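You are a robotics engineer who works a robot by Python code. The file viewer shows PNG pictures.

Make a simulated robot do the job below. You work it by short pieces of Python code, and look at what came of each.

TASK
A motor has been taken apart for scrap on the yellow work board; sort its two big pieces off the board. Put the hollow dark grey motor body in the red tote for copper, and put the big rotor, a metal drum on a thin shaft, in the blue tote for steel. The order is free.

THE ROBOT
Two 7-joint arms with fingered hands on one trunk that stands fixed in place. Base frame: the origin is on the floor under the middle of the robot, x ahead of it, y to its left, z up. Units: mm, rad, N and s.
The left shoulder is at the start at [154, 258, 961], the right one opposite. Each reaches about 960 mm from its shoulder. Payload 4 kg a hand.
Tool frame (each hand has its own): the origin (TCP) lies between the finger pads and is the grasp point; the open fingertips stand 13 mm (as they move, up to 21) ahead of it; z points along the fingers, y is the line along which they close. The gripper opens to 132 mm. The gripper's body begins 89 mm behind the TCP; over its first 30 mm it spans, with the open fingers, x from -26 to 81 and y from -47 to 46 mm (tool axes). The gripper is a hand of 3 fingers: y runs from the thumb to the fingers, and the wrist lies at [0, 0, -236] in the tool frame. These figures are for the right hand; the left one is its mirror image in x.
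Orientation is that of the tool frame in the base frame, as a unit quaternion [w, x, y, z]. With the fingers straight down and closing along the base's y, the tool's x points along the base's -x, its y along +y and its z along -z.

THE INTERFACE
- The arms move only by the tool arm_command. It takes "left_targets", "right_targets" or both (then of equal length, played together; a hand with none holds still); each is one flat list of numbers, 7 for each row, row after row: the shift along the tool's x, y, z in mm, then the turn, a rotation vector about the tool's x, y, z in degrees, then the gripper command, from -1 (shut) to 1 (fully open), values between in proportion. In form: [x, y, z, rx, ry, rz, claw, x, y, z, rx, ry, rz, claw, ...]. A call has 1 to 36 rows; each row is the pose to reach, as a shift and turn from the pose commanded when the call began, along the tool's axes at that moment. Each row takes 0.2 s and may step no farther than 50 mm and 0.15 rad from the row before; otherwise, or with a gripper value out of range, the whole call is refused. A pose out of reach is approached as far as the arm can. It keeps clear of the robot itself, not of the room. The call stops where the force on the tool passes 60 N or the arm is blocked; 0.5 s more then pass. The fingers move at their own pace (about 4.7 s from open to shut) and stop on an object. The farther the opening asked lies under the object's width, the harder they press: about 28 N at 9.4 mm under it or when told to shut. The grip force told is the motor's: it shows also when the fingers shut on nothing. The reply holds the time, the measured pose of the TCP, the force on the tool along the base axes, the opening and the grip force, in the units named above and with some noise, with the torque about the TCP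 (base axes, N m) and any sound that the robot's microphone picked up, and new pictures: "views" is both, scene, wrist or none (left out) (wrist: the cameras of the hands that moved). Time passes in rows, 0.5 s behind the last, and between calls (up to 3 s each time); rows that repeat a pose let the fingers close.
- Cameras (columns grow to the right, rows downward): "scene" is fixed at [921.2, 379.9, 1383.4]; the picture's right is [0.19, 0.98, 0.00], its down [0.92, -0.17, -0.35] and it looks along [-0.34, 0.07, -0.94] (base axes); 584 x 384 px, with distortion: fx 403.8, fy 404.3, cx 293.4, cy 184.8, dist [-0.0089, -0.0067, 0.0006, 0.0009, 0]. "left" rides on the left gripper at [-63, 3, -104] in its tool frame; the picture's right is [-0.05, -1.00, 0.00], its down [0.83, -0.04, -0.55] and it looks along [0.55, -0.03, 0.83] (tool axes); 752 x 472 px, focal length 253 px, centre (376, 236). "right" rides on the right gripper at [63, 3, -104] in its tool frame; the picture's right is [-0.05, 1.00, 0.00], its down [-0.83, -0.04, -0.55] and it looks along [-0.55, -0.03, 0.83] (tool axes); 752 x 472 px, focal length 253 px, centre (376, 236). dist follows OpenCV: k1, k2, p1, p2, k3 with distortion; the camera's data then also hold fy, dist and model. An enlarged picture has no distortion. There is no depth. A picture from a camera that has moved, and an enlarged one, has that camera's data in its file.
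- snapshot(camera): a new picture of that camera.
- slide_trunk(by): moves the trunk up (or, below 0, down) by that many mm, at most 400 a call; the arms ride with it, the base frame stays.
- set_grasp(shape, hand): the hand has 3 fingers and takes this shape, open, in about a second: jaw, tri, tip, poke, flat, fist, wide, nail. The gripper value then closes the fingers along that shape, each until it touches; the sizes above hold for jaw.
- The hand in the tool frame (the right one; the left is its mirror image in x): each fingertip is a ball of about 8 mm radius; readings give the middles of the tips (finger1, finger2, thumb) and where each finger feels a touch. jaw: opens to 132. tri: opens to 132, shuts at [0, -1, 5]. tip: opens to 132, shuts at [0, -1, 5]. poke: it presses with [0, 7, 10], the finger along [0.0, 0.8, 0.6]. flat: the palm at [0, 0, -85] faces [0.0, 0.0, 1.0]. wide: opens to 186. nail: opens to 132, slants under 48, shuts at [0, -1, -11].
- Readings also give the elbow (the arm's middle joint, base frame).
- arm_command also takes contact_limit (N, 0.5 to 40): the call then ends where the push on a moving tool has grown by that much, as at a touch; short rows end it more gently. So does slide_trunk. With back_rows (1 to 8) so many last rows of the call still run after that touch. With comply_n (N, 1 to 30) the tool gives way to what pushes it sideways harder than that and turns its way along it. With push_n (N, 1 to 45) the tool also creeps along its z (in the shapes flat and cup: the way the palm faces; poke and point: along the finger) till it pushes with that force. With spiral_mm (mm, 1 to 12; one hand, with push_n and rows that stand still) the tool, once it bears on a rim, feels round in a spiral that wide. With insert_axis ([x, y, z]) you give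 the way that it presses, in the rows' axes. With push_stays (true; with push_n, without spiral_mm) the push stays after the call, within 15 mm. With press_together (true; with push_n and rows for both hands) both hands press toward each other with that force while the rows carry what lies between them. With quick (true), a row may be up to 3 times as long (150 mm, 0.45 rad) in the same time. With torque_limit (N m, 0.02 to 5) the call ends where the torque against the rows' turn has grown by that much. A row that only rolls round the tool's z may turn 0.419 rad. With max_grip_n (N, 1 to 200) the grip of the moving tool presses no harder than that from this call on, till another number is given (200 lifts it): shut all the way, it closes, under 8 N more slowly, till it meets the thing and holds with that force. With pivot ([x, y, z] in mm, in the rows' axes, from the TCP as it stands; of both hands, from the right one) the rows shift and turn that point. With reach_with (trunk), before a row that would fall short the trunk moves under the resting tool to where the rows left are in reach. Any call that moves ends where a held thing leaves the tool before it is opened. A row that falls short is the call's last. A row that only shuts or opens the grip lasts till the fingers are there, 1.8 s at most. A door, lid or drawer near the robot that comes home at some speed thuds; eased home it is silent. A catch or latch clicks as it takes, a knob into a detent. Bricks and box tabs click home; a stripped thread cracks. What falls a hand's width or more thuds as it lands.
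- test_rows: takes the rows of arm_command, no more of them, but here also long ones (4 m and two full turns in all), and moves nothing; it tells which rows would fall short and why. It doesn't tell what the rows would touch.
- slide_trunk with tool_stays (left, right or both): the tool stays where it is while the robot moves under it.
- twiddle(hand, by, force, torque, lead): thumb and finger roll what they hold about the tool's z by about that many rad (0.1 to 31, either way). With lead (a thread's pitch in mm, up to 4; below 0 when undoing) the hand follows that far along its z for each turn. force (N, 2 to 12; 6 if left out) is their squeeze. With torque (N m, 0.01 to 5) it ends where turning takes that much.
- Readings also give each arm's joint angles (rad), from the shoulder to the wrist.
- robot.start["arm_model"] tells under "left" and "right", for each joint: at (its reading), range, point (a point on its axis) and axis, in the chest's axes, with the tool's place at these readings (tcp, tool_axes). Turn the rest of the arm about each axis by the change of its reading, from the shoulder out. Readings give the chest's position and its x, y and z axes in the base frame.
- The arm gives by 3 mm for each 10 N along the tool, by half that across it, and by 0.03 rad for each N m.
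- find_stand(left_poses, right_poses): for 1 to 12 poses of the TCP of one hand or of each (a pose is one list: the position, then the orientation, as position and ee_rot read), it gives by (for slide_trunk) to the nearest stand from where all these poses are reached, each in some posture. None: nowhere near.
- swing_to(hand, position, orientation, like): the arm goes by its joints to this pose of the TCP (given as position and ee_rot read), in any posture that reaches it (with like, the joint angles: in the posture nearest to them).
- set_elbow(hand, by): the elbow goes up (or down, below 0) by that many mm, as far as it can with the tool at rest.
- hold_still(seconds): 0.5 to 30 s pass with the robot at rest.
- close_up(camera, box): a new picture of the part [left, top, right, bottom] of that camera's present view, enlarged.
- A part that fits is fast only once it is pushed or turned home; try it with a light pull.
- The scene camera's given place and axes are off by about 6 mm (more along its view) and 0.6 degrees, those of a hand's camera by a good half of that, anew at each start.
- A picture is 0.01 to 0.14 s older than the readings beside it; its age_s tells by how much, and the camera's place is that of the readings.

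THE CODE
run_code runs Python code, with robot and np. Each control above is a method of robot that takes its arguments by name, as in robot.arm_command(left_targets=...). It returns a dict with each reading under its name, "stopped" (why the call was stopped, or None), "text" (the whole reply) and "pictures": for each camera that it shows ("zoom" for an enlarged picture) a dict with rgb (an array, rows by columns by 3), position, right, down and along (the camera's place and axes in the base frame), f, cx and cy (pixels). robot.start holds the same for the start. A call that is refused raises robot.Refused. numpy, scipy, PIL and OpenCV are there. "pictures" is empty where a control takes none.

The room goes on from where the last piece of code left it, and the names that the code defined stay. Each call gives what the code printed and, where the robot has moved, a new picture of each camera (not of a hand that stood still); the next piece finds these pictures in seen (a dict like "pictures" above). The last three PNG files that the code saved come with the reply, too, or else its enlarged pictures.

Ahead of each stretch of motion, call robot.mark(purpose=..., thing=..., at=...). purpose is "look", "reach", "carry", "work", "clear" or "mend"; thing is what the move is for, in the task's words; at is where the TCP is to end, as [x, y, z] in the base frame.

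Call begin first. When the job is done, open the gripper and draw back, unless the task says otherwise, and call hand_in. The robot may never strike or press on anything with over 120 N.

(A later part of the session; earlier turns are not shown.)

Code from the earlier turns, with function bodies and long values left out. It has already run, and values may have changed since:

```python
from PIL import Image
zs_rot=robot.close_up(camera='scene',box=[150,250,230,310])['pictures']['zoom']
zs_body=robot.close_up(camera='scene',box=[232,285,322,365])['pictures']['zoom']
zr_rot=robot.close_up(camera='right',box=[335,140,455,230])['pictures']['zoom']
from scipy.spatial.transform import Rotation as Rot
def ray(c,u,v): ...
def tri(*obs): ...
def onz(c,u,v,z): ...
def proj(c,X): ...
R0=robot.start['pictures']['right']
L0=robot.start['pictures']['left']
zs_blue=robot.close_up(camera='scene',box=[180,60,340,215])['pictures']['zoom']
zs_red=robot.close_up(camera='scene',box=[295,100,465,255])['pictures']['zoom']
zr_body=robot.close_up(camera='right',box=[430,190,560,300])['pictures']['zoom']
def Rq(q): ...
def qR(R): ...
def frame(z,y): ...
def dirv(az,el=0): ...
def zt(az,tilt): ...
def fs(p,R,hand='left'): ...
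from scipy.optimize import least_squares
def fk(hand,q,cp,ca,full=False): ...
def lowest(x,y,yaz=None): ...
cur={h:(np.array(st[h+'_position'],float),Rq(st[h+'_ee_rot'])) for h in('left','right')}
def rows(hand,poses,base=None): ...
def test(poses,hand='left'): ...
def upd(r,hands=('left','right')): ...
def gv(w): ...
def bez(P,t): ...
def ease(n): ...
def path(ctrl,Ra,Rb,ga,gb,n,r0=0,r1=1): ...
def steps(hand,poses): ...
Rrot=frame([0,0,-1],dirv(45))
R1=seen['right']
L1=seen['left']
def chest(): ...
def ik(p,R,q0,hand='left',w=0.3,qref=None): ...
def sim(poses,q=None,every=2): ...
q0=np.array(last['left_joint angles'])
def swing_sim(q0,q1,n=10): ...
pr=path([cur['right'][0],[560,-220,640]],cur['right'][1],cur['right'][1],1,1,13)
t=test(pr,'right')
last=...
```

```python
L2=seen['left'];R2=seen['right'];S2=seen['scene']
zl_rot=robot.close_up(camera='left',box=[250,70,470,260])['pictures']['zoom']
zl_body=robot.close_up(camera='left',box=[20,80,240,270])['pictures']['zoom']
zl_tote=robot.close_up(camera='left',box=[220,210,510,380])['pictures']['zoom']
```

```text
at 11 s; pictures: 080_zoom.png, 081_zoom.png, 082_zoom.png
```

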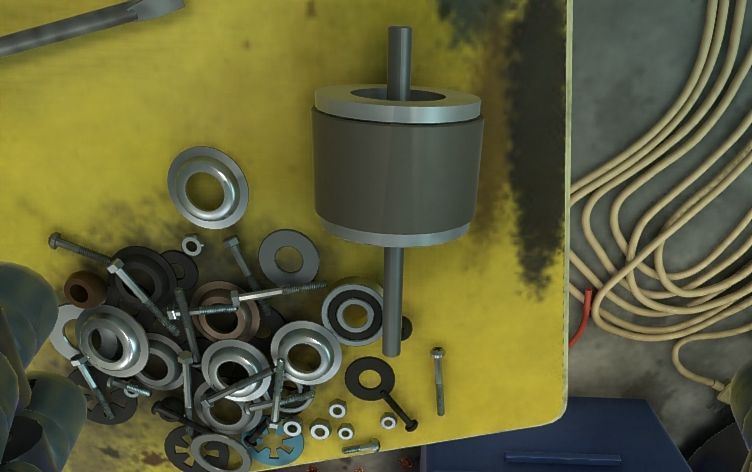

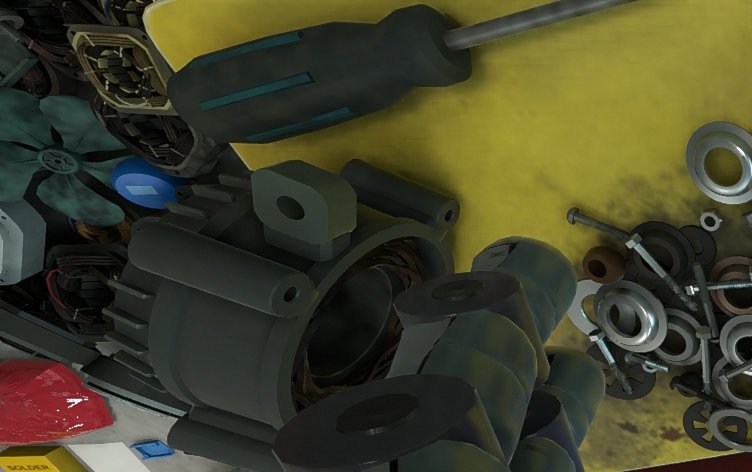

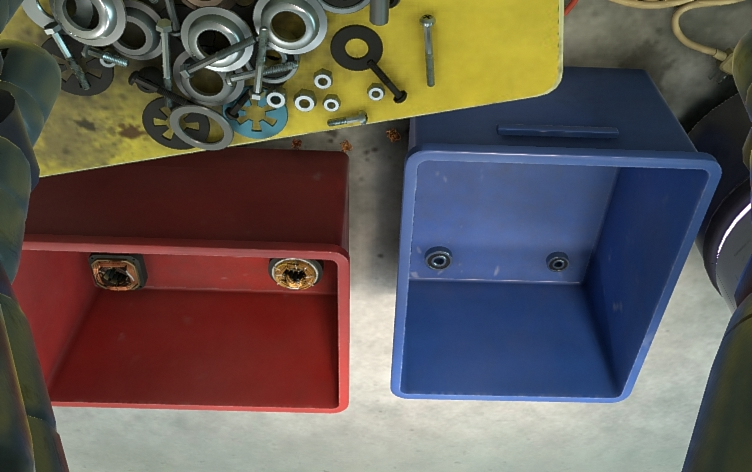

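```python
def corr(c,x):
    M=np.c_[c['right'],c['down'],c['along']]
    M2=M@Rot.from_rotvec(x[3:6]).as_matrix()
    d=dict(c);d['position']=np.array(c['position'])+M@x[:3];d['right'],d['down'],d['along']=M2.T
    return d
OBS={
'washer':[('s',zs_rot,434,197),('r',zr_rot,531,239),('l',zl_rot,288,259.5)],
'cap':[('s',zs_rot,452,308),('r',zr_rot,529.5,361),('l',zl_rot,208,188)],
'nut':[('s',zs_rot,509,268),('r',zr_rot,606,335),('l',zl_rot,191,246)],
'blackw':[('s',zs_rot,458,14),('r',zr_rot,603,12),('l',zl_rot,369.5,379)],
'bearing':[('s',zs_rot,406,100),('r',zr_rot,524,132),('l',zl_rot,353,315)],
'shaftL':[('s',zs_rot,371,51),('r',zr_rot,510,97),('l',zl_rot,392,354)],
'shaftS':[('s',zs_rot,165,321),('r',zr_rot,222,388),('l',zl_rot,400,28)],
'earL':[('s',zs_body,177,203),('r',zr_body,315,345),('l',zl_body,290,207)],
'bossUL':[('r',zr_body,378,338),('l',zl_body,291,294)],
'bossLL':[('r',zr_body,305,215),('l',zl_body,449,214)],
'bb1':[('s',zs_blue,313,130),('l',zl_tote,558,262),('l',L0,381.5,172),('l',L1,381.5,176)],
'bb2':[('s',zs_blue,403,185),('l',zl_tote,438.5,260),('l',L0,341,127.5),('l',L1,338.5,130.5)],
'bb3':[('s',zs_blue,222,268),('l',L0,451,97),('l',L1,454,99.5)],
'stRound':[('s',zs_red,222,143),('l',zl_tote,295,274),('l',L0,275,66.5),('l',L1,269,66.5)],
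'stFar':[('s',zs_red,378,224),('l',zl_tote,115,275)],
'blueA':[('s',zs_blue,298,20),('l',zl_tote,627,399),('l',L0,381,222),('l',L1,382,230)],
'blueB':[('s',zs_blue,465,121),('l',zl_tote,393,396),('l',L0,295,139),('l',L1,290,143)],
'blueC':[('s',zs_blue,297,341),('l',zl_tote,410,149),('r',R2,694,54)],
'blueD':[('s',zs_blue,123,222),('l',zl_tote,719,158),('l',L0,519,116),('l',L1,527,119)],
'redA':[('s',zs_red,222,23),('l',zl_tote,346,410),('l',L0,260,129),('l',L1,253,133)],
'redD':[('s',zs_red,103,184),('l',zl_tote,346,250),('l',L0,355,12)],
'redC':[('s',zs_red,365,353),('r',R0,677,118),('r',R1,692,121)],
}
def bundle(OBS):
    names=list(OBS);X0=np.array([tri(*[(c,u,v) for _,c,u,v in OBS[n]])[0] for n in names])
    idx={'s':0,'r':6,'l':12}
    sig=np.r_[4,4,7,[np.radians(.45)]*3,[2.3]*3,[np.radians(.25)]*3,[2.3]*3,[np.radians(.25)]*3]
    def f(x):
        res=list(x[:18]);cx=x[:18]*sig;X=x[18:].reshape(-1,3)
        for n,P in zip(names,X):
            for k,c,u,v in OBS[n]:
                p,d=ray(corr(c,cx[idx[k]:idx[k]+6]),u,v);w=P-p;w/=np.linalg.norm(w)
                res+=list((w-d)/np.hypot(1.0/c['f'],0.0008))
        return np.array(res)
    s=least_squares(f,np.r_[np.zeros(18),X0.ravel()],loss='soft_l1')
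    cx=s.x[:18]*sig
    return {k:cx[i:i+6] for k,i in idx.items()},dict(zip(names,s.x[18:].reshape(-1,3))),s
CX,PT,s=bundle(OBS)
for k,v in CX.items(): print(k,v[:3].round(1),np.degrees(v[3:]).round(2))
for k,v in PT.items(): print(k,v.round(1))
print(np.sqrt(np.mean(s.fun[18:]**2)),np.abs(s.fun[18:]).max())
ax=PT['shaftL']-PT['shaftS'];print(np.linalg.norm(ax),ax/np.linalg.norm(ax))
zc=(PT['shaftL'][2]+PT['shaftS'][2])/2
c=corr(zl_rot,CX['l']);cs=np.array([onz(c,u,v,zc) for u,v in [(312,109),(485,116),(316,209),(474,216)]]);print(cs,cs.mean(0),np.linalg.norm(cs[0]-cs[1]),np.linalg.norm(cs[0]-cs[2]))
```

```text
s [-1.1  0.4 -1.2] [-0.34 -0.17 -0.66]
r [3.8 0.9 5.5] [-0.03  0.11  0.08]
l [ 1.7  1.8 -0.5] [ 0.   -0.06  0.23]
washer [769.3 207.  385.3]
cap [811.6 208.8 384.8]
nut [801.5 231.9 388.9]
blackw [702.4 223.  386.7]
bearing [733.2 201.8 392.8]
shaftL [715.9 193.8 415.2]
shaftS [800.5 110.5 413.3]
earL [894.6 295.3 453.1]
bossUL [877.  309.  469.8]
bossLL [876.7 308.7 392.1]
bb1 [116.9 425.7  20. ]
bb2 [237.4 545.5  23.9]
bb3 [322.4 257.2  17.3]
stRound [369.8 694.2  46.1]
stFar [532.  884.6  42.2]
blueA [ 37.2 423.7 189.8]
blueB [242.6 624.9 195. ]
blueC [512.5 354.6 183.1]
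blueD [306.8 149.7 179.3]
redA [255.8 697.8 190. ]
redD [456.1 496.6 180.8]
redC [729.4 770.3 181.4]
0.3824784593244627 2.65312270377431
118.76380058398225 [-0.71261151  0.70138726  0.015516  ]
[[803.3 149.2 414.3]
 [761.6 106.4 414.3]
 [779.1 173.2 414.3]
 [737.4 131.  414.3]] [770.35 139.95 414.3 ] 59.755585512987764 34.082840257232036
at 11 s; pictures: none, as the robot has not moved
```

```python
def go(poses,hand='left',**kw):
    global last
    r=robot.arm_command(**{hand+'_targets':rows(hand,poses)},**kw);last=r
    if r['stopped'] is None and np.linalg.norm(np.array(r[hand+'_position'])-poses[-1][0])<8: cur[hand]=(np.array(poses[-1][0],float),poses[-1][1])
    else: upd(r,(hand,))
    return r
def show(r):
    print('\n'.join(l for l in r['text'].split('\n') if not l.startswith('right') and not l.startswith('chest')))
cur['left']=(np.array([760,142,545.]),Rrot)
G=np.array([769.5,140.3,418.5])
pl=path([cur['left'][0],[769.5,140.3,500],G],Rrot,Rrot,gv(110),gv(84),9)
pl=[(p,R,gv(84)) for p,R,g in pl]
carry=path([G,G+[0,0,160],[480,270,600],[300,380,520],[285,383,300],[285,383,70]],Rrot,Rrot,-1,-1,32)
print(test(pl+carry[1::2]+[([285,383,25],Rrot,-1)]))
sim(pl+carry,every=4)
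robot.mark(purpose='reach',thing='big rotor',at=G.tolist())
r=go(pl);show(r)
```

```text
every row is in reach
left fingertips at the last pose, as now bent (base frame): [[346.0, 427.0, 20.0], [329.0, 444.0, 20.0], [232.0, 330.0, 21.0]]
[767. 141. 493.] [ 1.63  0.41 -1.18  1.03 -2.04  1.5  -1.81] 0.0 [470. 365. 771.]
[769. 140. 422.] [ 1.57  0.34 -1.2   0.86 -2.07  1.37 -1.88] 0.0 [466. 341. 749.]
[768. 141. 438.] [ 1.58  0.36 -1.19  0.91 -2.06  1.4  -1.85] 0.0 [466. 349. 753.]
[722. 162. 505.] [ 1.59  0.56 -1.17  1.28 -2.01  1.53 -1.72] 0.0 [446. 413. 769.]
[603. 220. 541.] [ 1.49  0.93 -1.14  1.81 -1.93  1.57 -1.55] 0.0 [369. 512. 790.]
[452. 296. 509.] [ 1.29  1.4  -1.2   2.23 -1.95  1.3  -1.51] 0.0 [245. 587. 855.]
[336. 356. 390.] [ 1.05  1.55 -1.44  2.2  -2.25  0.87 -1.45] 0.0 [199. 596. 880.]
[293. 379. 239.] [ 0.89  1.28 -1.55  1.8  -2.47  0.63 -1.36] 0.0 [223. 573. 790.]
[286. 383. 125.] [ 0.84  0.99 -1.59  1.35 -2.45  0.45 -1.41] 0.0 [240. 524. 707.]
[285. 383.  72.] [ 0.84  0.83 -1.65  1.08 -2.33  0.33 -1.51] 0.0 [250. 486. 668.]
clock: 13.3
left_position: [770.7, 141.0, 418.0]
left_ee_rot: [-0.002, 0.383, 0.924, -0.001]
left_contact_force: [-0.1, 0.1, 0.5]
left_torque: [-0.03, -0.01, 0.01]
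left_width: 83.5
left_grasp_force: 0.2
left_shape: jaw
left_fingertips: [[-11.9, 49.6, 6.5], [11.8, 50.6, 6.9], [0.0, -51.7, 4.6]]
left_joint angles: [1.569, 0.346, -1.211, 0.885, -2.063, 1.367, -1.861]
left_elbow: [467.2, 345.6, 748.2]
left joints allow a turn about the tool's z of: [1.047, -5.061]
trunk travel left (down, up): [0.0, 461.0]
at 13 s; pictures: scene, left
```

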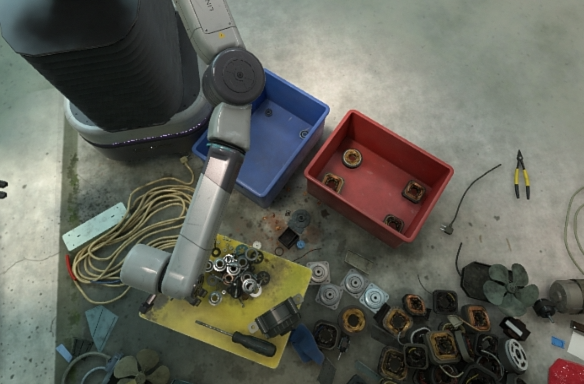

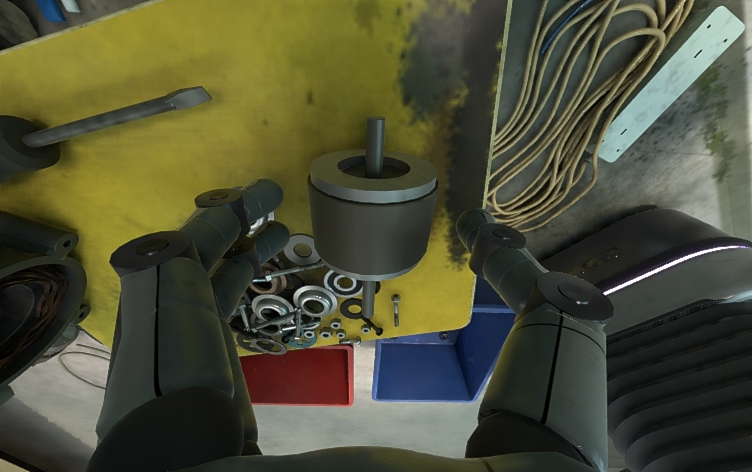

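```python
L3=seen['left']
OBS['shaftS'].append(('l',L3,376.5,119));OBS['shaftL'].append(('l',L3,368.5,317));OBS['washer'].append(('l',L3,302,249));OBS['bossLL'].append(('l',L3,67,244));OBS['bearing'].append(('l',L3,343,281))
CX,PT,s=bundle(OBS)
for k,v in CX.items(): print(k,v[:3].round(1),np.degrees(v[3:]).round(2))
for k in ('washer','shaftL','shaftS','earL','bossUL','bossLL','bb1','bb2','bb3'): print(k,PT[k].round(1))
print(np.sqrt(np.mean(s.fun[18:]**2)),np.abs(s.fun[18:]).max())
zc=(PT['shaftL'][2]+PT['shaftS'][2])/2
c=corr(L3,CX['l']);cs=np.array([onz(c,u,v,zc) for u,v in [(307,180),(439,186),(316,250),(428,255)]]);print(cs.mean(0),Rrot.inv().apply(cs-last['left_position']).round(1))
```

```text
s [ 0.2 -1.1 -3.6] [-0.55 -0.02 -0.6 ]
r [5.4 0.6 4.6] [-0.15  0.    0.22]
l [ 0.7  1.4 -0.3] [ 0.25 -0.35  0.2 ]
washer [772.  209.1 380.5]
shaftL [717.5 195.8 411.9]
shaftS [803.3 111.1 409.1]
earL [897.9 297.5 451.3]
bossUL [880.1 311.5 468.2]
bossLL [880.5 311.5 389.2]
bb1 [117.2 430.6  10.6]
bb2 [239.  551.   15.4]
bb3 [325.  260.8  11.7]
0.47115294932599106 2.307087496930005
[769.375 144.125 410.5  ] [[-17.3  32.9   7.5]
 [-17.3 -29.2   7.5]
 [ 23.4  32.    7.5]
 [ 23.8 -30.6   7.5]]
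at 13 s; pictures: none, as the robot has not moved
```

```python
G=cur['left'][0]+Rrot.apply([2,0.5,4.5])
robot.mark(purpose='reach',thing='big rotor',at=G.tolist())
r=go([(G,Rrot,-1)]*7);show(r)
```

```text
clock: 15.8
left_position: [767.4, 142.1, 414.4]
left_ee_rot: [0.0, 0.382, 0.924, 0.0]
left_contact_force: [0.1, 1.9, -0.4]
left_mean force: [-0.08, 0.52, -0.01]
left_torque: [0.01, -0.04, 0.03]
left_width: 52.4
left_grasp_force: 28.3
left_shape: jaw
left_fingertips: [[-11.7, 34.1, 5.9], [11.5, 32.7, 5.7], [-0.9, -35.8, 4.2]]
left_touch: [[-11.8, 29.3, 4.4], [8.8, 28.8, 4.7], [-0.6, -30.1, 3.1]]
left_joint angles: [1.562, 0.353, -1.213, 0.89, -2.065, 1.358, -1.857]
left_elbow: [466.1, 348.3, 746.9]
left joints allow a turn about the tool's z of: [1.047, -5.061]
trunk travel left (down, up): [0.0, 461.0]
at 16 s; pictures: scene, left
```

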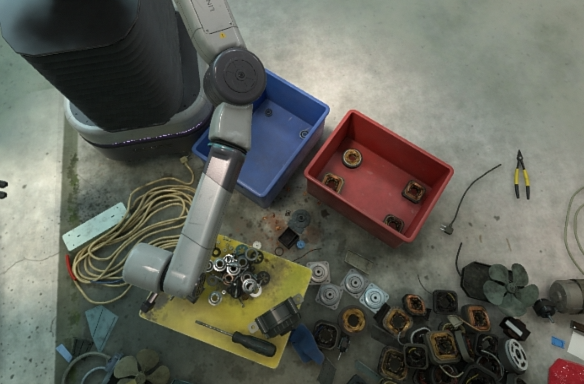

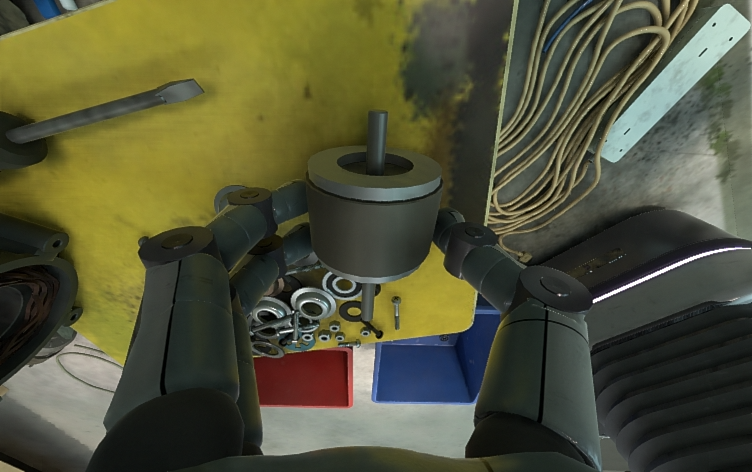

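```python
robot.mark(purpose='carry',thing='big rotor',at=[283,388,36])
r=go(path([G,G+[0,0,50],G+[-12,5,80]],Rrot,Rrot,-1,-1,7));show(r)
```

```text
clock: 18.2
left_position: [755.1, 146.6, 493.6]
left_ee_rot: [-0.002, 0.382, 0.924, -0.001]
left_contact_force: [0.3, 0.0, -6.2]
left_torque: [0.04, 0.04, -0.04]
left_width: 52.4
left_grasp_force: 27.5
left_shape: jaw
left_fingertips: [[-11.7, 34.1, 5.9], [11.5, 32.7, 5.7], [-0.9, -35.8, 4.2]]
left_touch: [[-11.8, 30.1, 4.7], [9.3, 28.3, 4.3], [0.2, -30.3, 3.8]]
left_joint angles: [1.628, 0.464, -1.199, 1.124, -2.018, 1.504, -1.765]
left_elbow: [462.7, 386.0, 773.5]
left joints allow a turn about the tool's z of: [1.222, -5.061]
trunk travel left (down, up): [0.0, 461.0]
at 18 s; pictures: scene, left
```

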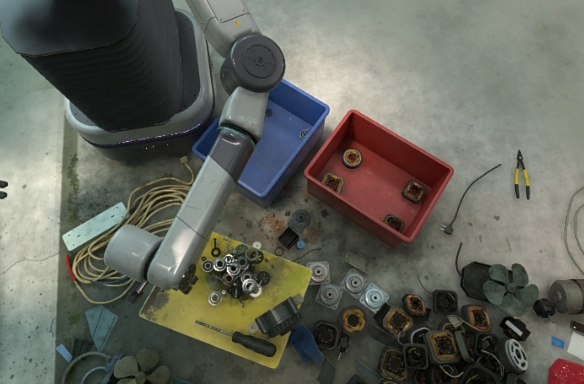

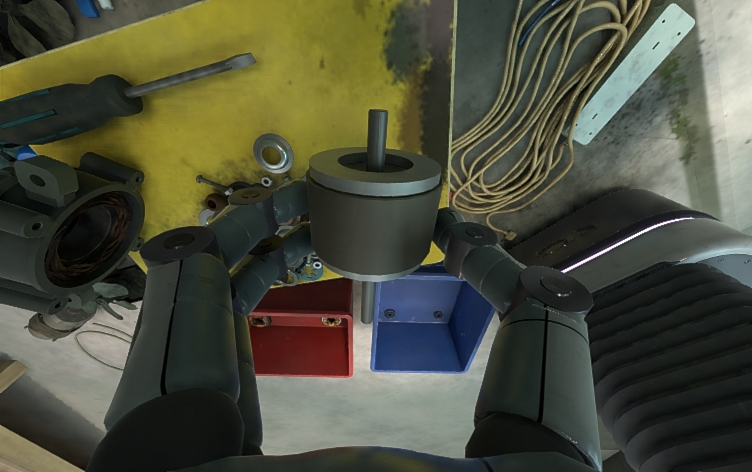

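```python
L4=seen['left']
zl_body2=robot.close_up(camera='left',box=[0,130,200,330])['pictures']['zoom']
B=np.array([285,383,62.])
carry=path([cur['left'][0],[600,230,550],[300,375,560],[285,383,400],B],Rrot,Rrot,-1,-1,30)
print(steps('left',carry));print([p.round().tolist() for p,_,_ in carry[2::3]])
t=test(carry+[([285,383,28],Rrot,-1)]);print(t)
if t.startswith('every'):
    r=go(carry);show(r)
```

```text
(np.float64(45.4), 0.0)
[[738.0, 157.0, 500.0], [685.0, 184.0, 514.0], [599.0, 227.0, 525.0], [491.0, 281.0, 518.0], [380.0, 336.0, 468.0], [312.0, 370.0, 360.0], [290.0, 380.0, 241.0], [286.0, 383.0, 145.0], [285.0, 383.0, 83.0], [285.0, 383.0, 62.0]]
every row is in reach
left fingertips at the last pose, as now bent (base frame): [[318.0, 399.0, 23.0], [300.0, 415.0, 23.0], [260.0, 358.0, 24.0]]
clock: 25.2
left_position: [285.5, 384.1, 62.8]
left_ee_rot: [-0.001, 0.382, 0.924, -0.001]
left_contact_force: [1.1, 0.5, -6.2]
left_torque: [0.03, 0.05, -0.01]
left_width: 52.4
left_grasp_force: 28.3
left_shape: jaw
left_fingertips: [[-11.7, 34.1, 5.9], [11.5, 32.7, 5.7], [-0.9, -35.8, 4.2]]
left_touch: [[-11.9, 29.1, 4.7], [8.9, 29.5, 5.5], [0.3, -30.4, 4.3]]
left_joint angles: [0.84, 0.805, -1.669, 1.035, -2.306, 0.311, -1.527]
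left_elbow: [248.7, 478.2, 663.4]
left joints allow a turn about the tool's z of: [2.618, -6.109]
trunk travel left (down, up): [0.0, 461.0]
at 25 s; pictures: scene, left, 090_zoom.png
```

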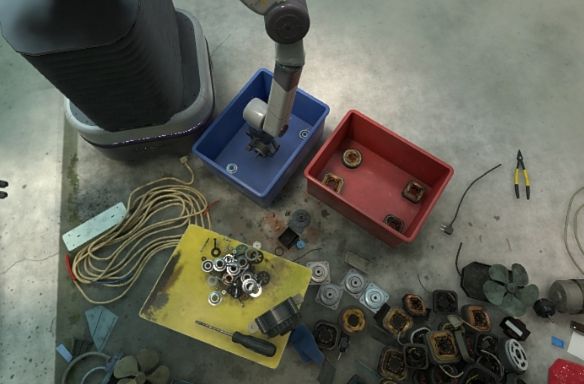

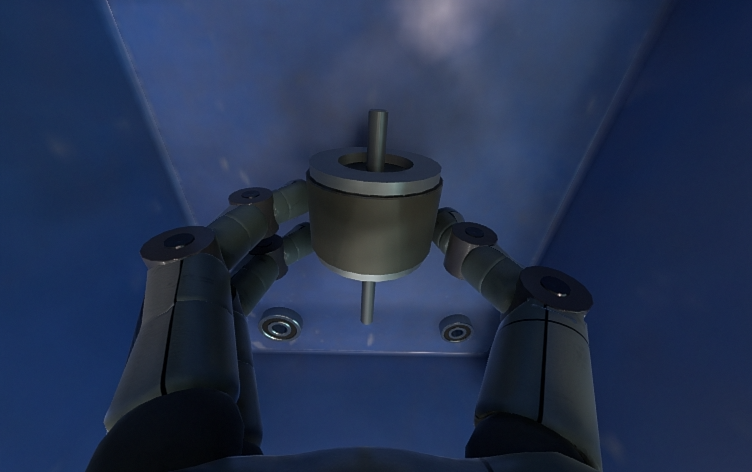

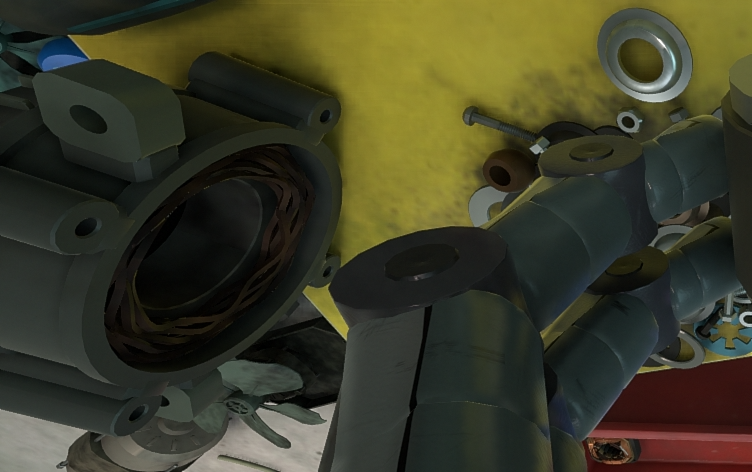

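```python
L5=seen['left']
r=go([(np.array([285,383,z]),Rrot,-1) for z in (56,50,45,42,39,36,33,30,27,24)],contact_limit=4);show(r);print(r['stopped'])
```

```text
clock: 27.3
left_position: [283.9, 384.3, 40.6]
left_ee_rot: [-0.001, 0.382, 0.924, -0.001]
left_contact_force: [-0.3, -0.4, -7.5]
left_torque: [0.02, 0.03, 0.01]
left_width: 52.3
left_grasp_force: 28.2
left_shape: jaw
left_fingertips: [[-11.7, 34.1, 5.9], [11.5, 32.7, 5.7], [-0.9, -35.8, 4.2]]
left_touch: [[-12.3, 29.3, 4.9], [8.3, 29.7, 4.9], [-0.3, -29.5, 3.5]]
left_joint angles: [0.845, 0.719, -1.737, 0.876, -2.142, 0.23, -1.648]
left_elbow: [255.1, 457.7, 643.0]
left joints allow a turn about the tool's z of: [2.618, -6.109]
trunk travel left (down, up): [-1.0, 460.0]
stopped in row 8 (left hand): the force on the tool changed by as much as was asked; the commanded pose now lies on the row's line, as far along as the tool got
stopped in row 8 (left hand): the force on the tool changed by as much as was asked; the commanded pose now lies on the row's line, as far along as the tool got
at 27 s; pictures: scene, left
```

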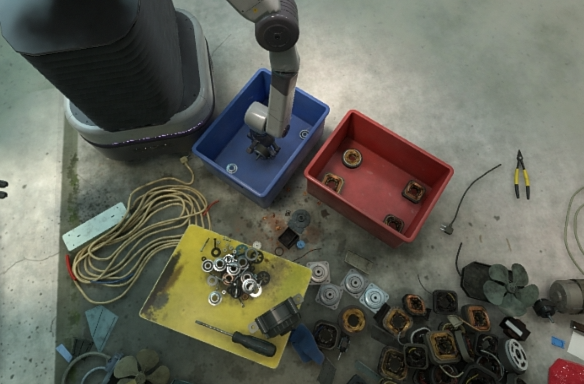

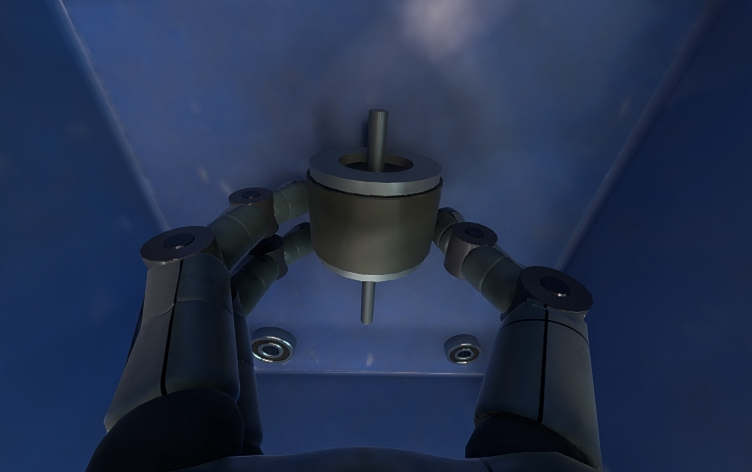

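```python
L6=seen['left']
zl6=robot.close_up(camera='left',box=[235,250,505,400])['pictures']['zoom']
OBS['bb1']+= [('l',L5,456.5,331),('l',L6,463.5,352.5)]
OBS['bb2']+= [('l',L5,280,327.5),('l',L6,272,349)]
OBS['bossLL'].append(('l',zl_body2,325,117));OBS['bossUL'].append(('l',zl_body2,88,227));OBS['earL'].append(('l',zl_body2,88,119));OBS['nut'].append(('l',zl_body2,629,121))
CX,PT,s=bundle(OBS)
for k,v in CX.items(): print(k,v[:3].round(1),np.degrees(v[3:]).round(2))
for k in PT: print(k,PT[k].round(1))
print(np.sqrt(np.mean(s.fun[18:]**2)),np.abs(s.fun[18:]).max())
```

```text
s [ 0.3 -1.5 -2.4] [-0.58 -0.06 -0.53]
r [5.3 0.5 4.5] [-0.18 -0.    0.25]
l [ 1.   2.5 -0. ] [ 0.37 -0.32  0.24]
washer [771.6 208.8 381.6]
cap [813.8 210.3 382.7]
nut [804.  233.7 386.4]
blackw [703.9 225.  383.7]
bearing [735.1 203.7 389.1]
shaftL [717.2 195.5 412.9]
shaftS [802.6 111.1 410.5]
earL [897.4 296.9 452.2]
bossUL [879.9 311.  468.6]
bossLL [879.9 310.8 390.6]
bb1 [117.9 429.3  11.9]
bb2 [239.4 550.4  14.4]
bb3 [325.4 260.3  13. ]
stRound [373.1 699.5  38.4]
stFar [536.5 890.2  35.2]
blueA [ 35.8 427.6 180.6]
blueB [243.7 630.2 187.1]
blueC [515.5 356.8 179.5]
blueD [308.3 151.5 173.9]
redA [257. 704. 182.]
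redD [458.9 499.8 175.4]
redC [733.8 773.9 179.2]
0.5064891560570061 2.1782498812815896
at 27 s; pictures: 096_zoom.png
```

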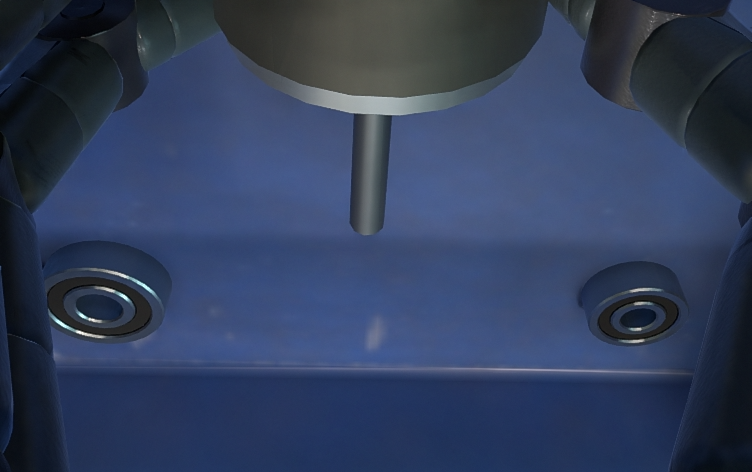

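```python
cb2=corr(zl_body2,CX['l']);cb1=corr(zl_body,CX['l']);csb=corr(zs_body,CX['s']);crb=corr(zr_body,CX['r'])
UR=onz(cb2,138,412,468.6);LR=onz(cb2,328,270,390.6);print(UR,LR,onz(csb,352,61,468.6),onz(csb,203,155,468.6))
print('earR',tri((cb2,163,402),(csb,395,67)))
UL=PT['bossUL'];u=(UR+LR)/2-(UL+PT['bossLL'])/2;u[2]=0;print(np.linalg.norm(u));u/=np.linalg.norm(u)
a=np.array([u[1],-u[0],0]);print(np.degrees(np.arctan2(a[1],a[0])))
O=(UR+LR+UL+PT['bossLL'])/4;print(O)
def loc(P): d=np.array(P)-O;return np.array([d@a,d@u,d[2]]).round(1)
for n,(x,y),z in [('earL hole',(177,203),452),('earL out front',(150,195),452),('earL out back',(169,234),452),('earL in back',(203,218),452),('earR hole',(395,67),452),('earR out f',(403,38),452),('earR out b',(422,77),452),('front top',(273,104),476),('cyl end top',(304,174),476),('UL boss back',(237,228),470),('UR boss back',(388,134),470),('cyl L front',(185,165),430),('fin L back',(248,261),430),('fin R back',(409,159),430),('cone back L',(272,254),430),('hub back L',(315,249),430),('hub back R',(371,214),430),('hub base L',(304,235),430),('fin top back',(330,209),465),('sd a',(100,222),395),('sd b',(135,238),395),('sd c',(180,246),395),('sd d',(235,266),395),('sd e',(282,292),395),('sd f',(270,347),395),('bolt head',(130,101),388),('bush',(140,56),392),('board edge1',(440,0),382),('board edge2',(362,225),382)]:
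    print(n,loc(onz(csb,x,y,z)))
def big(c,name,g=0.55):
    im=(255*(c['rgb']/255.)**g).astype(np.uint8);Image.fromarray(im).resize((im.shape[1]*2,im.shape[0]*2),Image.LANCZOS).save(name)
zs_body3=robot.close_up(camera='scene',box=[245,288,311,348])['pictures']['zoom']
big(zs_body3,'a.png');big(zl_body,'b.png');big(zl_body2,'c.png')
```

```text
[852.8 383.3 468.6] [853.  383.3 390.6] [851.  386.  468.6] [879.3 312.9 468.6]
earR (array([855.3, 405.4, 452.1]), [0.6, 0.6])
77.21970173985281
20.436925595521803
[866.38163437 347.1203632  429.61541709]
earL hole [ 11.2 -57.7  22.4]
earL out front [  1.9 -66.6  22.4]
earL out back [ 21.  -67.2  22.4]
earL in back [ 22.9 -50.6  22.4]
earR hole [10.5 58.2 22.4]
earR out f [ 1.2 68.2 22.4]
earR out b [20.7 66.6 22.4]
front top [-2.3  1.5 46.4]
cyl end top [30.7 -1.4 46.4]
UL boss back [ 35.  -38.5  40.4]
UR boss back [34.9 39.6 40.4]
cyl L front [ -2.8 -48.1   0.4]
fin L back [ 48.8 -43.3   0.4]
fin R back [48.4 43.5  0.4]
cone back L [ 51.8 -32.3   0.4]
hub back L [ 60.  -14.2   0.4]
hub back R [60.1 15.9  0.4]
hub base L [ 52.2 -15.5   0.4]
fin top back [49.1  1.  35.4]
sd a [ -3.3 -97.9 -34.6]
sd b [ 11.7 -86.9 -34.6]
sd c [ 25.8 -70.  -34.6]
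sd d [ 47.  -51.7 -34.6]
sd e [ 68.5 -38.1 -34.6]
sd f [ 86.6 -55.  -34.6]
bolt head [-45.9 -59.6 -41.6]
bush [-61.7 -44.9 -37.6]
board edge1 [ -9.9  98.  -47.6]
board edge2 [ 62.1   9.7 -47.6]
at 27 s; pictures: a.png, b.png, c.png
```

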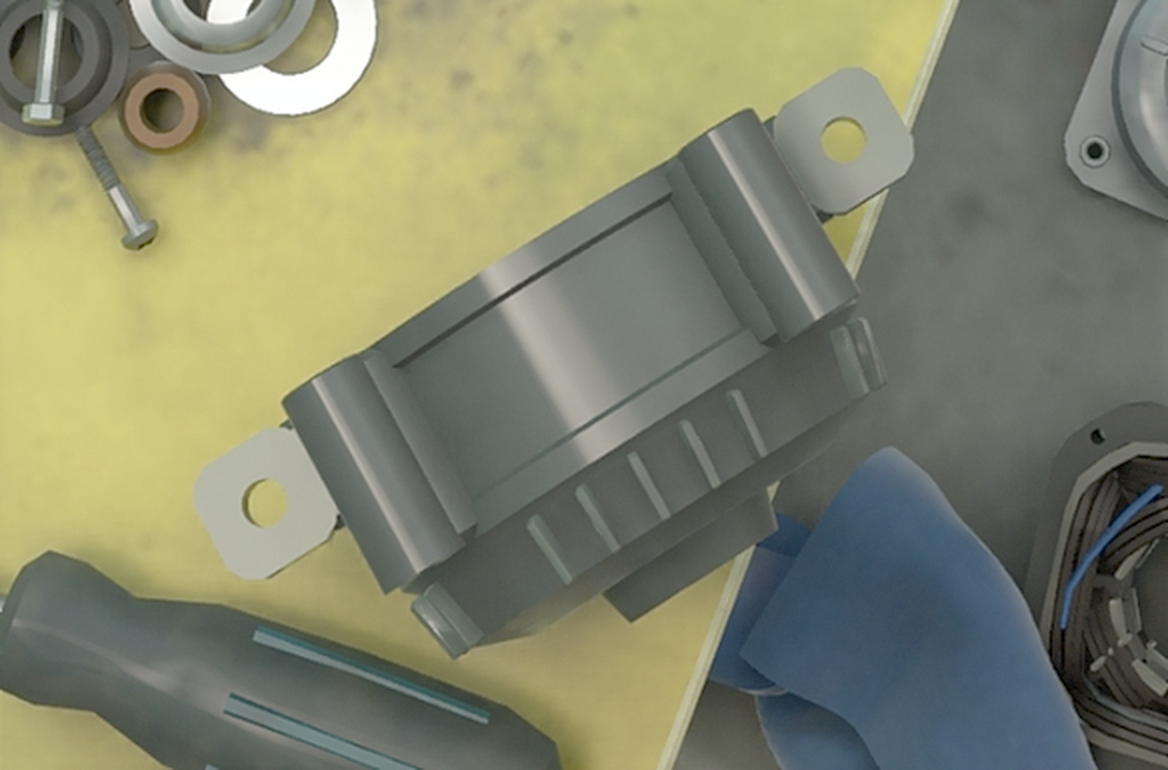

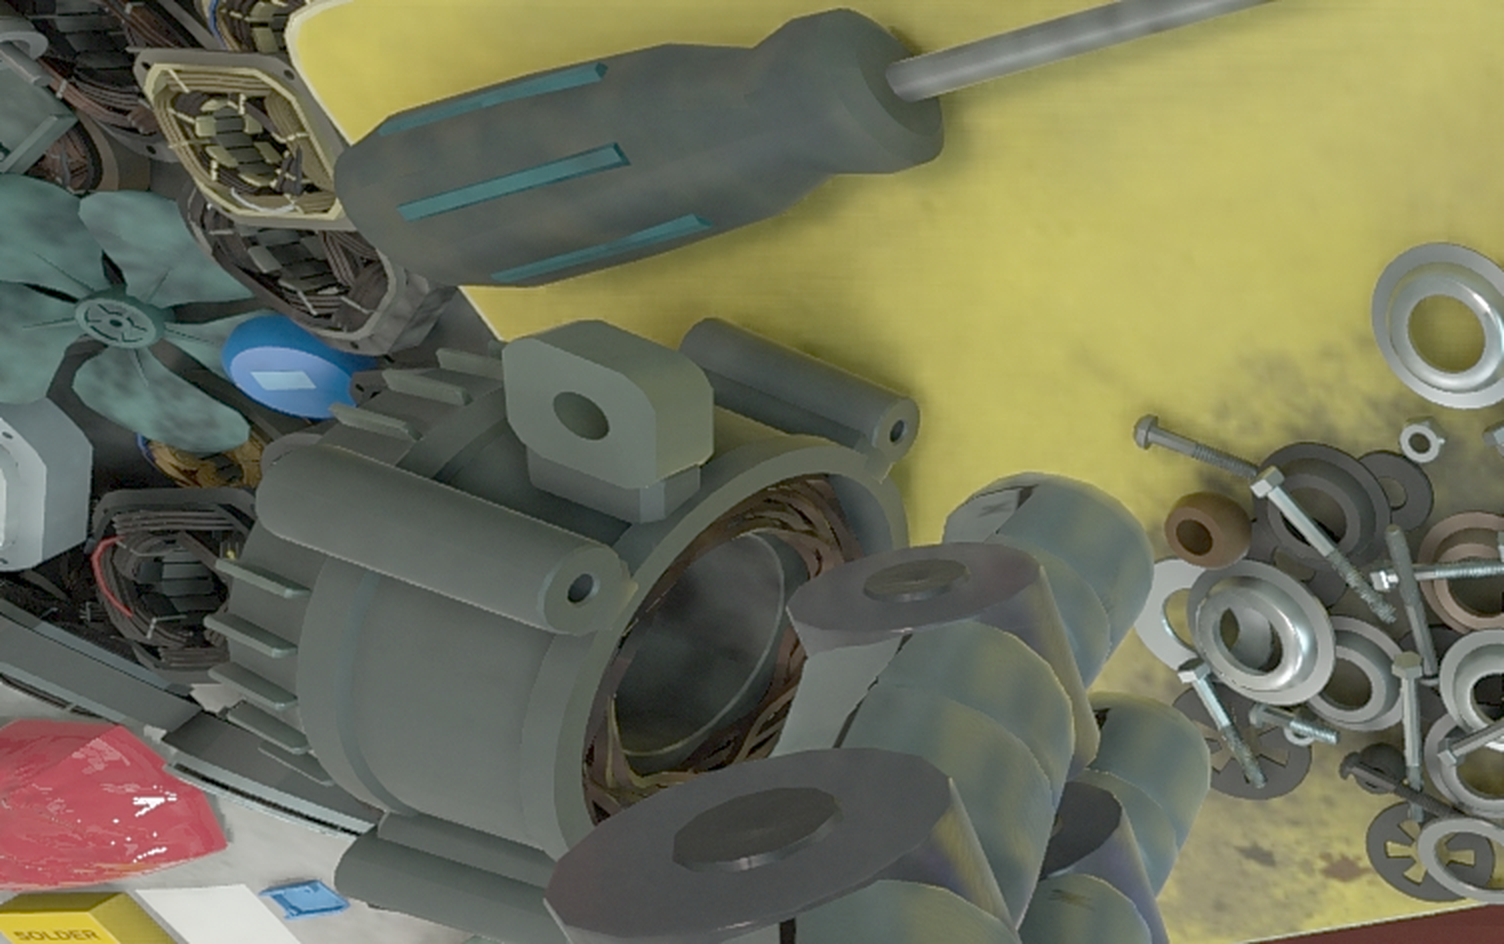

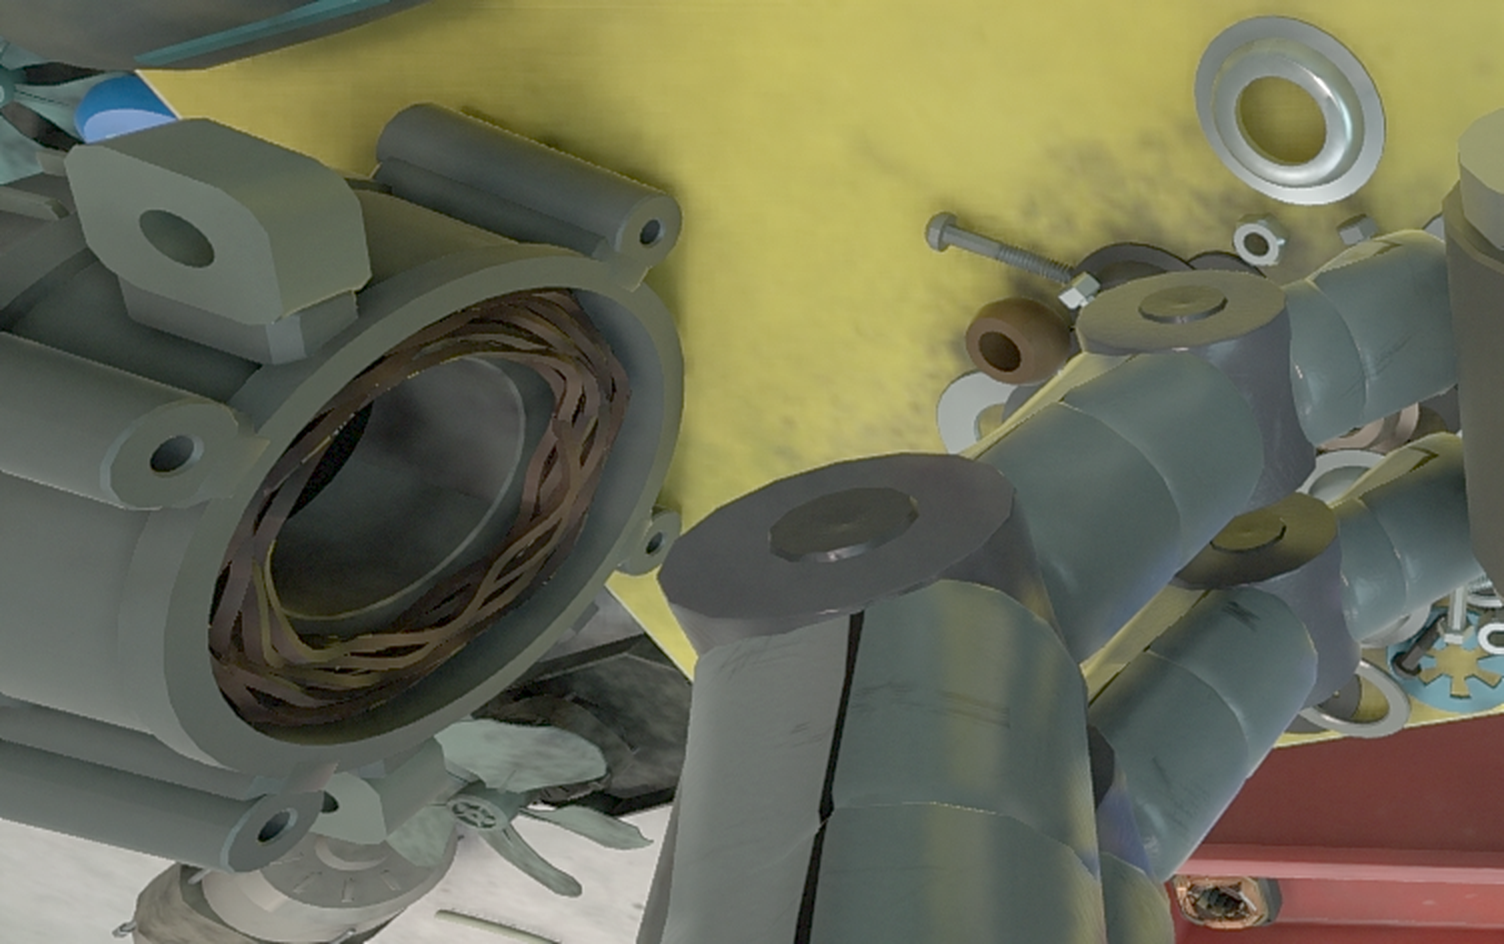

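```python
p=cur['left'][0];Rn=cur['left'][1]
r=go([(p+[0,0,-2],Rn,-1),(p+[0,0,-3.5],Rn,-1)]);print(r['left_position'],r['left_contact_force'],r['stopped'])
if r['left_contact_force'][2]>-4.5:
    robot.mark(purpose='clear',thing='big rotor',at=cur['left'][0].tolist())
    r=go([(cur['left'][0],Rn,gv(78))]);show(r)
```

```text
[284.7, 384.1, 39.1] [-1.7, 0.0, 4.1] None
clock: 30.6
left_position: [284.5, 384.7, 39.2]
left_ee_rot: [-0.001, 0.383, 0.924, 0.0]
left_contact_force: [0.7, 0.0, 0.5]
left_mean force: [0.07, 0.21, -1.1]
left_torque: [-0.01, -0.01, 0.03]
left_width: 77.5
left_grasp_force: 0.1
left_shape: jaw
left_fingertips: [[-11.7, 45.7, 5.2], [12.2, 45.9, 4.3], [-0.4, -49.0, 4.0]]
left_joint angles: [0.845, 0.716, -1.742, 0.869, -2.124, 0.223, -1.66]
left_elbow: [255.1, 457.3, 646.5]
left joints allow a turn about the tool's z of: [2.618, -6.109]
trunk travel left (down, up): [-1.0, 460.0]
at 31 s; pictures: scene, left
```

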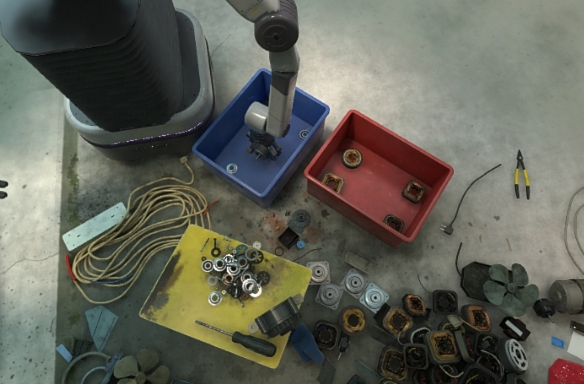

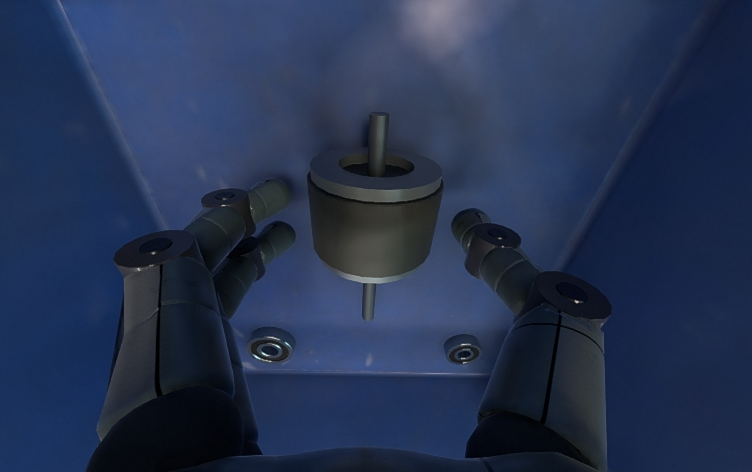

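```python
az=np.degrees(np.arctan2(a[1],a[0]))
Rg=frame(zt(az,13),u)
tipmid=O+a*18+np.array([0,0,33.5])
GB=tipmid-Rg.apply([0,0,5]);print(GB)
PB=GB+np.array([0,0,70])-a*18
p0=cur['left'][0]
pl=path([p0,p0+[0,0,380],[330,385,600],[700,350,600],PB],Rrot,Rg,gv(78),gv(112),35,r0=0.2)
print(steps('left',pl));print([p.round().tolist() for p,_,_ in pl[2::3]])
print(test(pl+[(GB-[0,0,4],Rg,gv(112))]))
q=sim(pl+[(GB,Rg,0)],every=4)
csr=corr(zs_red,CX['s'])
print('sq',[onz(csr,x,y,36) for x,y in [(173,204),(158,178),(204,197),(191,234)]],'round',[onz(csr,x,y,38) for x,y in [(222,143),(197,143),(247,143)]], onz(csr,325,305,36))
cl=corr(L1,CX['l']);print('sq',[onz(cl,x,y,36) for x,y in [(309,19),(313,46),(286,20),(332,19)]])
```

```text
[882.19470309 353.01279413 467.98726742]
(np.float64(43.3), 0.065)
[[284.0, 384.0, 54.0], [285.0, 384.0, 105.0], [288.0, 384.0, 186.0], [302.0, 384.0, 290.0], [340.0, 381.0, 405.0], [422.0, 375.0, 502.0], [537.0, 366.0, 555.0], [652.0, 358.0, 570.0], [750.0, 352.0, 565.0], [820.0, 348.0, 552.0], [858.0, 347.0, 541.0]]
every row is in reach
left fingertips at the last pose, as now bent (base frame): [[878.0, 398.0, 461.0], [856.0, 391.0, 456.0], [900.0, 305.0, 459.0]]
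[284. 384.  68.] [ 0.84  0.81 -1.67  1.04 -2.29  0.31 -1.55] 0.0 [250. 480. 665.]
[286. 384. 156.] [ 0.85  1.07 -1.58  1.48 -2.47  0.5  -1.39] 0.0 [234. 539. 731.]
[302. 384. 290.] [ 0.91  1.41 -1.52  1.95 -2.44  0.67 -1.29] 0.0 [210. 585. 832.]
[362. 380. 441.] [ 1.06  1.71 -1.36  2.27 -2.14  0.82 -1.22] 0.0 [173. 596. 931.]
[498. 369. 542.] [ 1.27  1.59 -1.11  2.16 -1.86  1.16 -1.13] 0.0 [202. 595. 905.]
[652. 358. 570.] [ 1.45  1.19 -1.04  1.76 -1.92  1.4  -1.02] 0.0 [306. 561. 833.]
[776. 350. 561.] [ 1.58  0.87 -1.05  1.31 -2.04  1.42 -1.  ] 0.0 [392. 497. 805.]
[849. 347. 544.] [ 1.66  0.65 -1.05  0.94 -2.11  1.36 -1.03] 0.0 [443. 439. 803.]
[882. 353. 468.] [ 1.66  0.44 -1.03  0.52 -2.14  1.17 -1.18] 0.0 [471. 376. 789.]
sq [array([453.6, 608.3,  36. ]), array([410.4, 595.3,  36. ]), array([450.9, 654.5,  36. ]), array([502.6, 624. ,  36. ])] round [array([373.6, 698.7,  38. ]), array([367.2, 662.6,  38. ]), array([380.1, 734.8,  38. ])] [636.8 784.4  36. ]
sq [array([459.8, 602.6,  36. ]), array([414.7, 598.3,  36. ]), array([456., 651.,  36.]), array([462.1, 554.5,  36. ])]
at 31 s; pictures: scene
```

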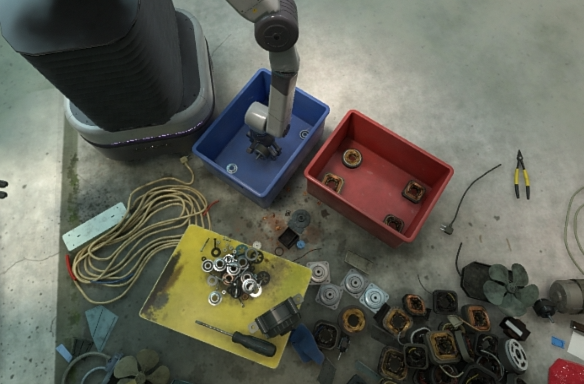

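```python
robot.mark(purpose='reach',thing='hollow dark grey motor body',at=GB.round(1).tolist())
r=go(pl);show(r)
zl_b3=robot.close_up(camera='left',box=[230,70,520,260])['pictures']['zoom']
big(zl_b3,'a.png',0.7)
```

```text
clock: 38.4
left_position: [865.4, 344.4, 538.1]
left_ee_rot: [0.112, -0.175, 0.978, 0.02]
left_contact_force: [-0.1, -0.1, 1.4]
left_torque: [0.02, -0.01, 0.01]
left_width: 110.4
left_grasp_force: 0.1
left_shape: jaw
left_fingertips: [[-12.3, 62.8, 4.8], [11.9, 63.4, 4.7], [0.2, -64.9, 3.6]]
left_joint angles: [1.669, 0.606, -1.016, 0.883, -2.147, 1.356, -1.025]
left_elbow: [449.4, 428.7, 801.8]
left joints allow a turn about the tool's z of: [1.92, -4.189]
trunk travel left (down, up): [-1.0, 460.0]
at 38 s; pictures: scene, left, a.png
```

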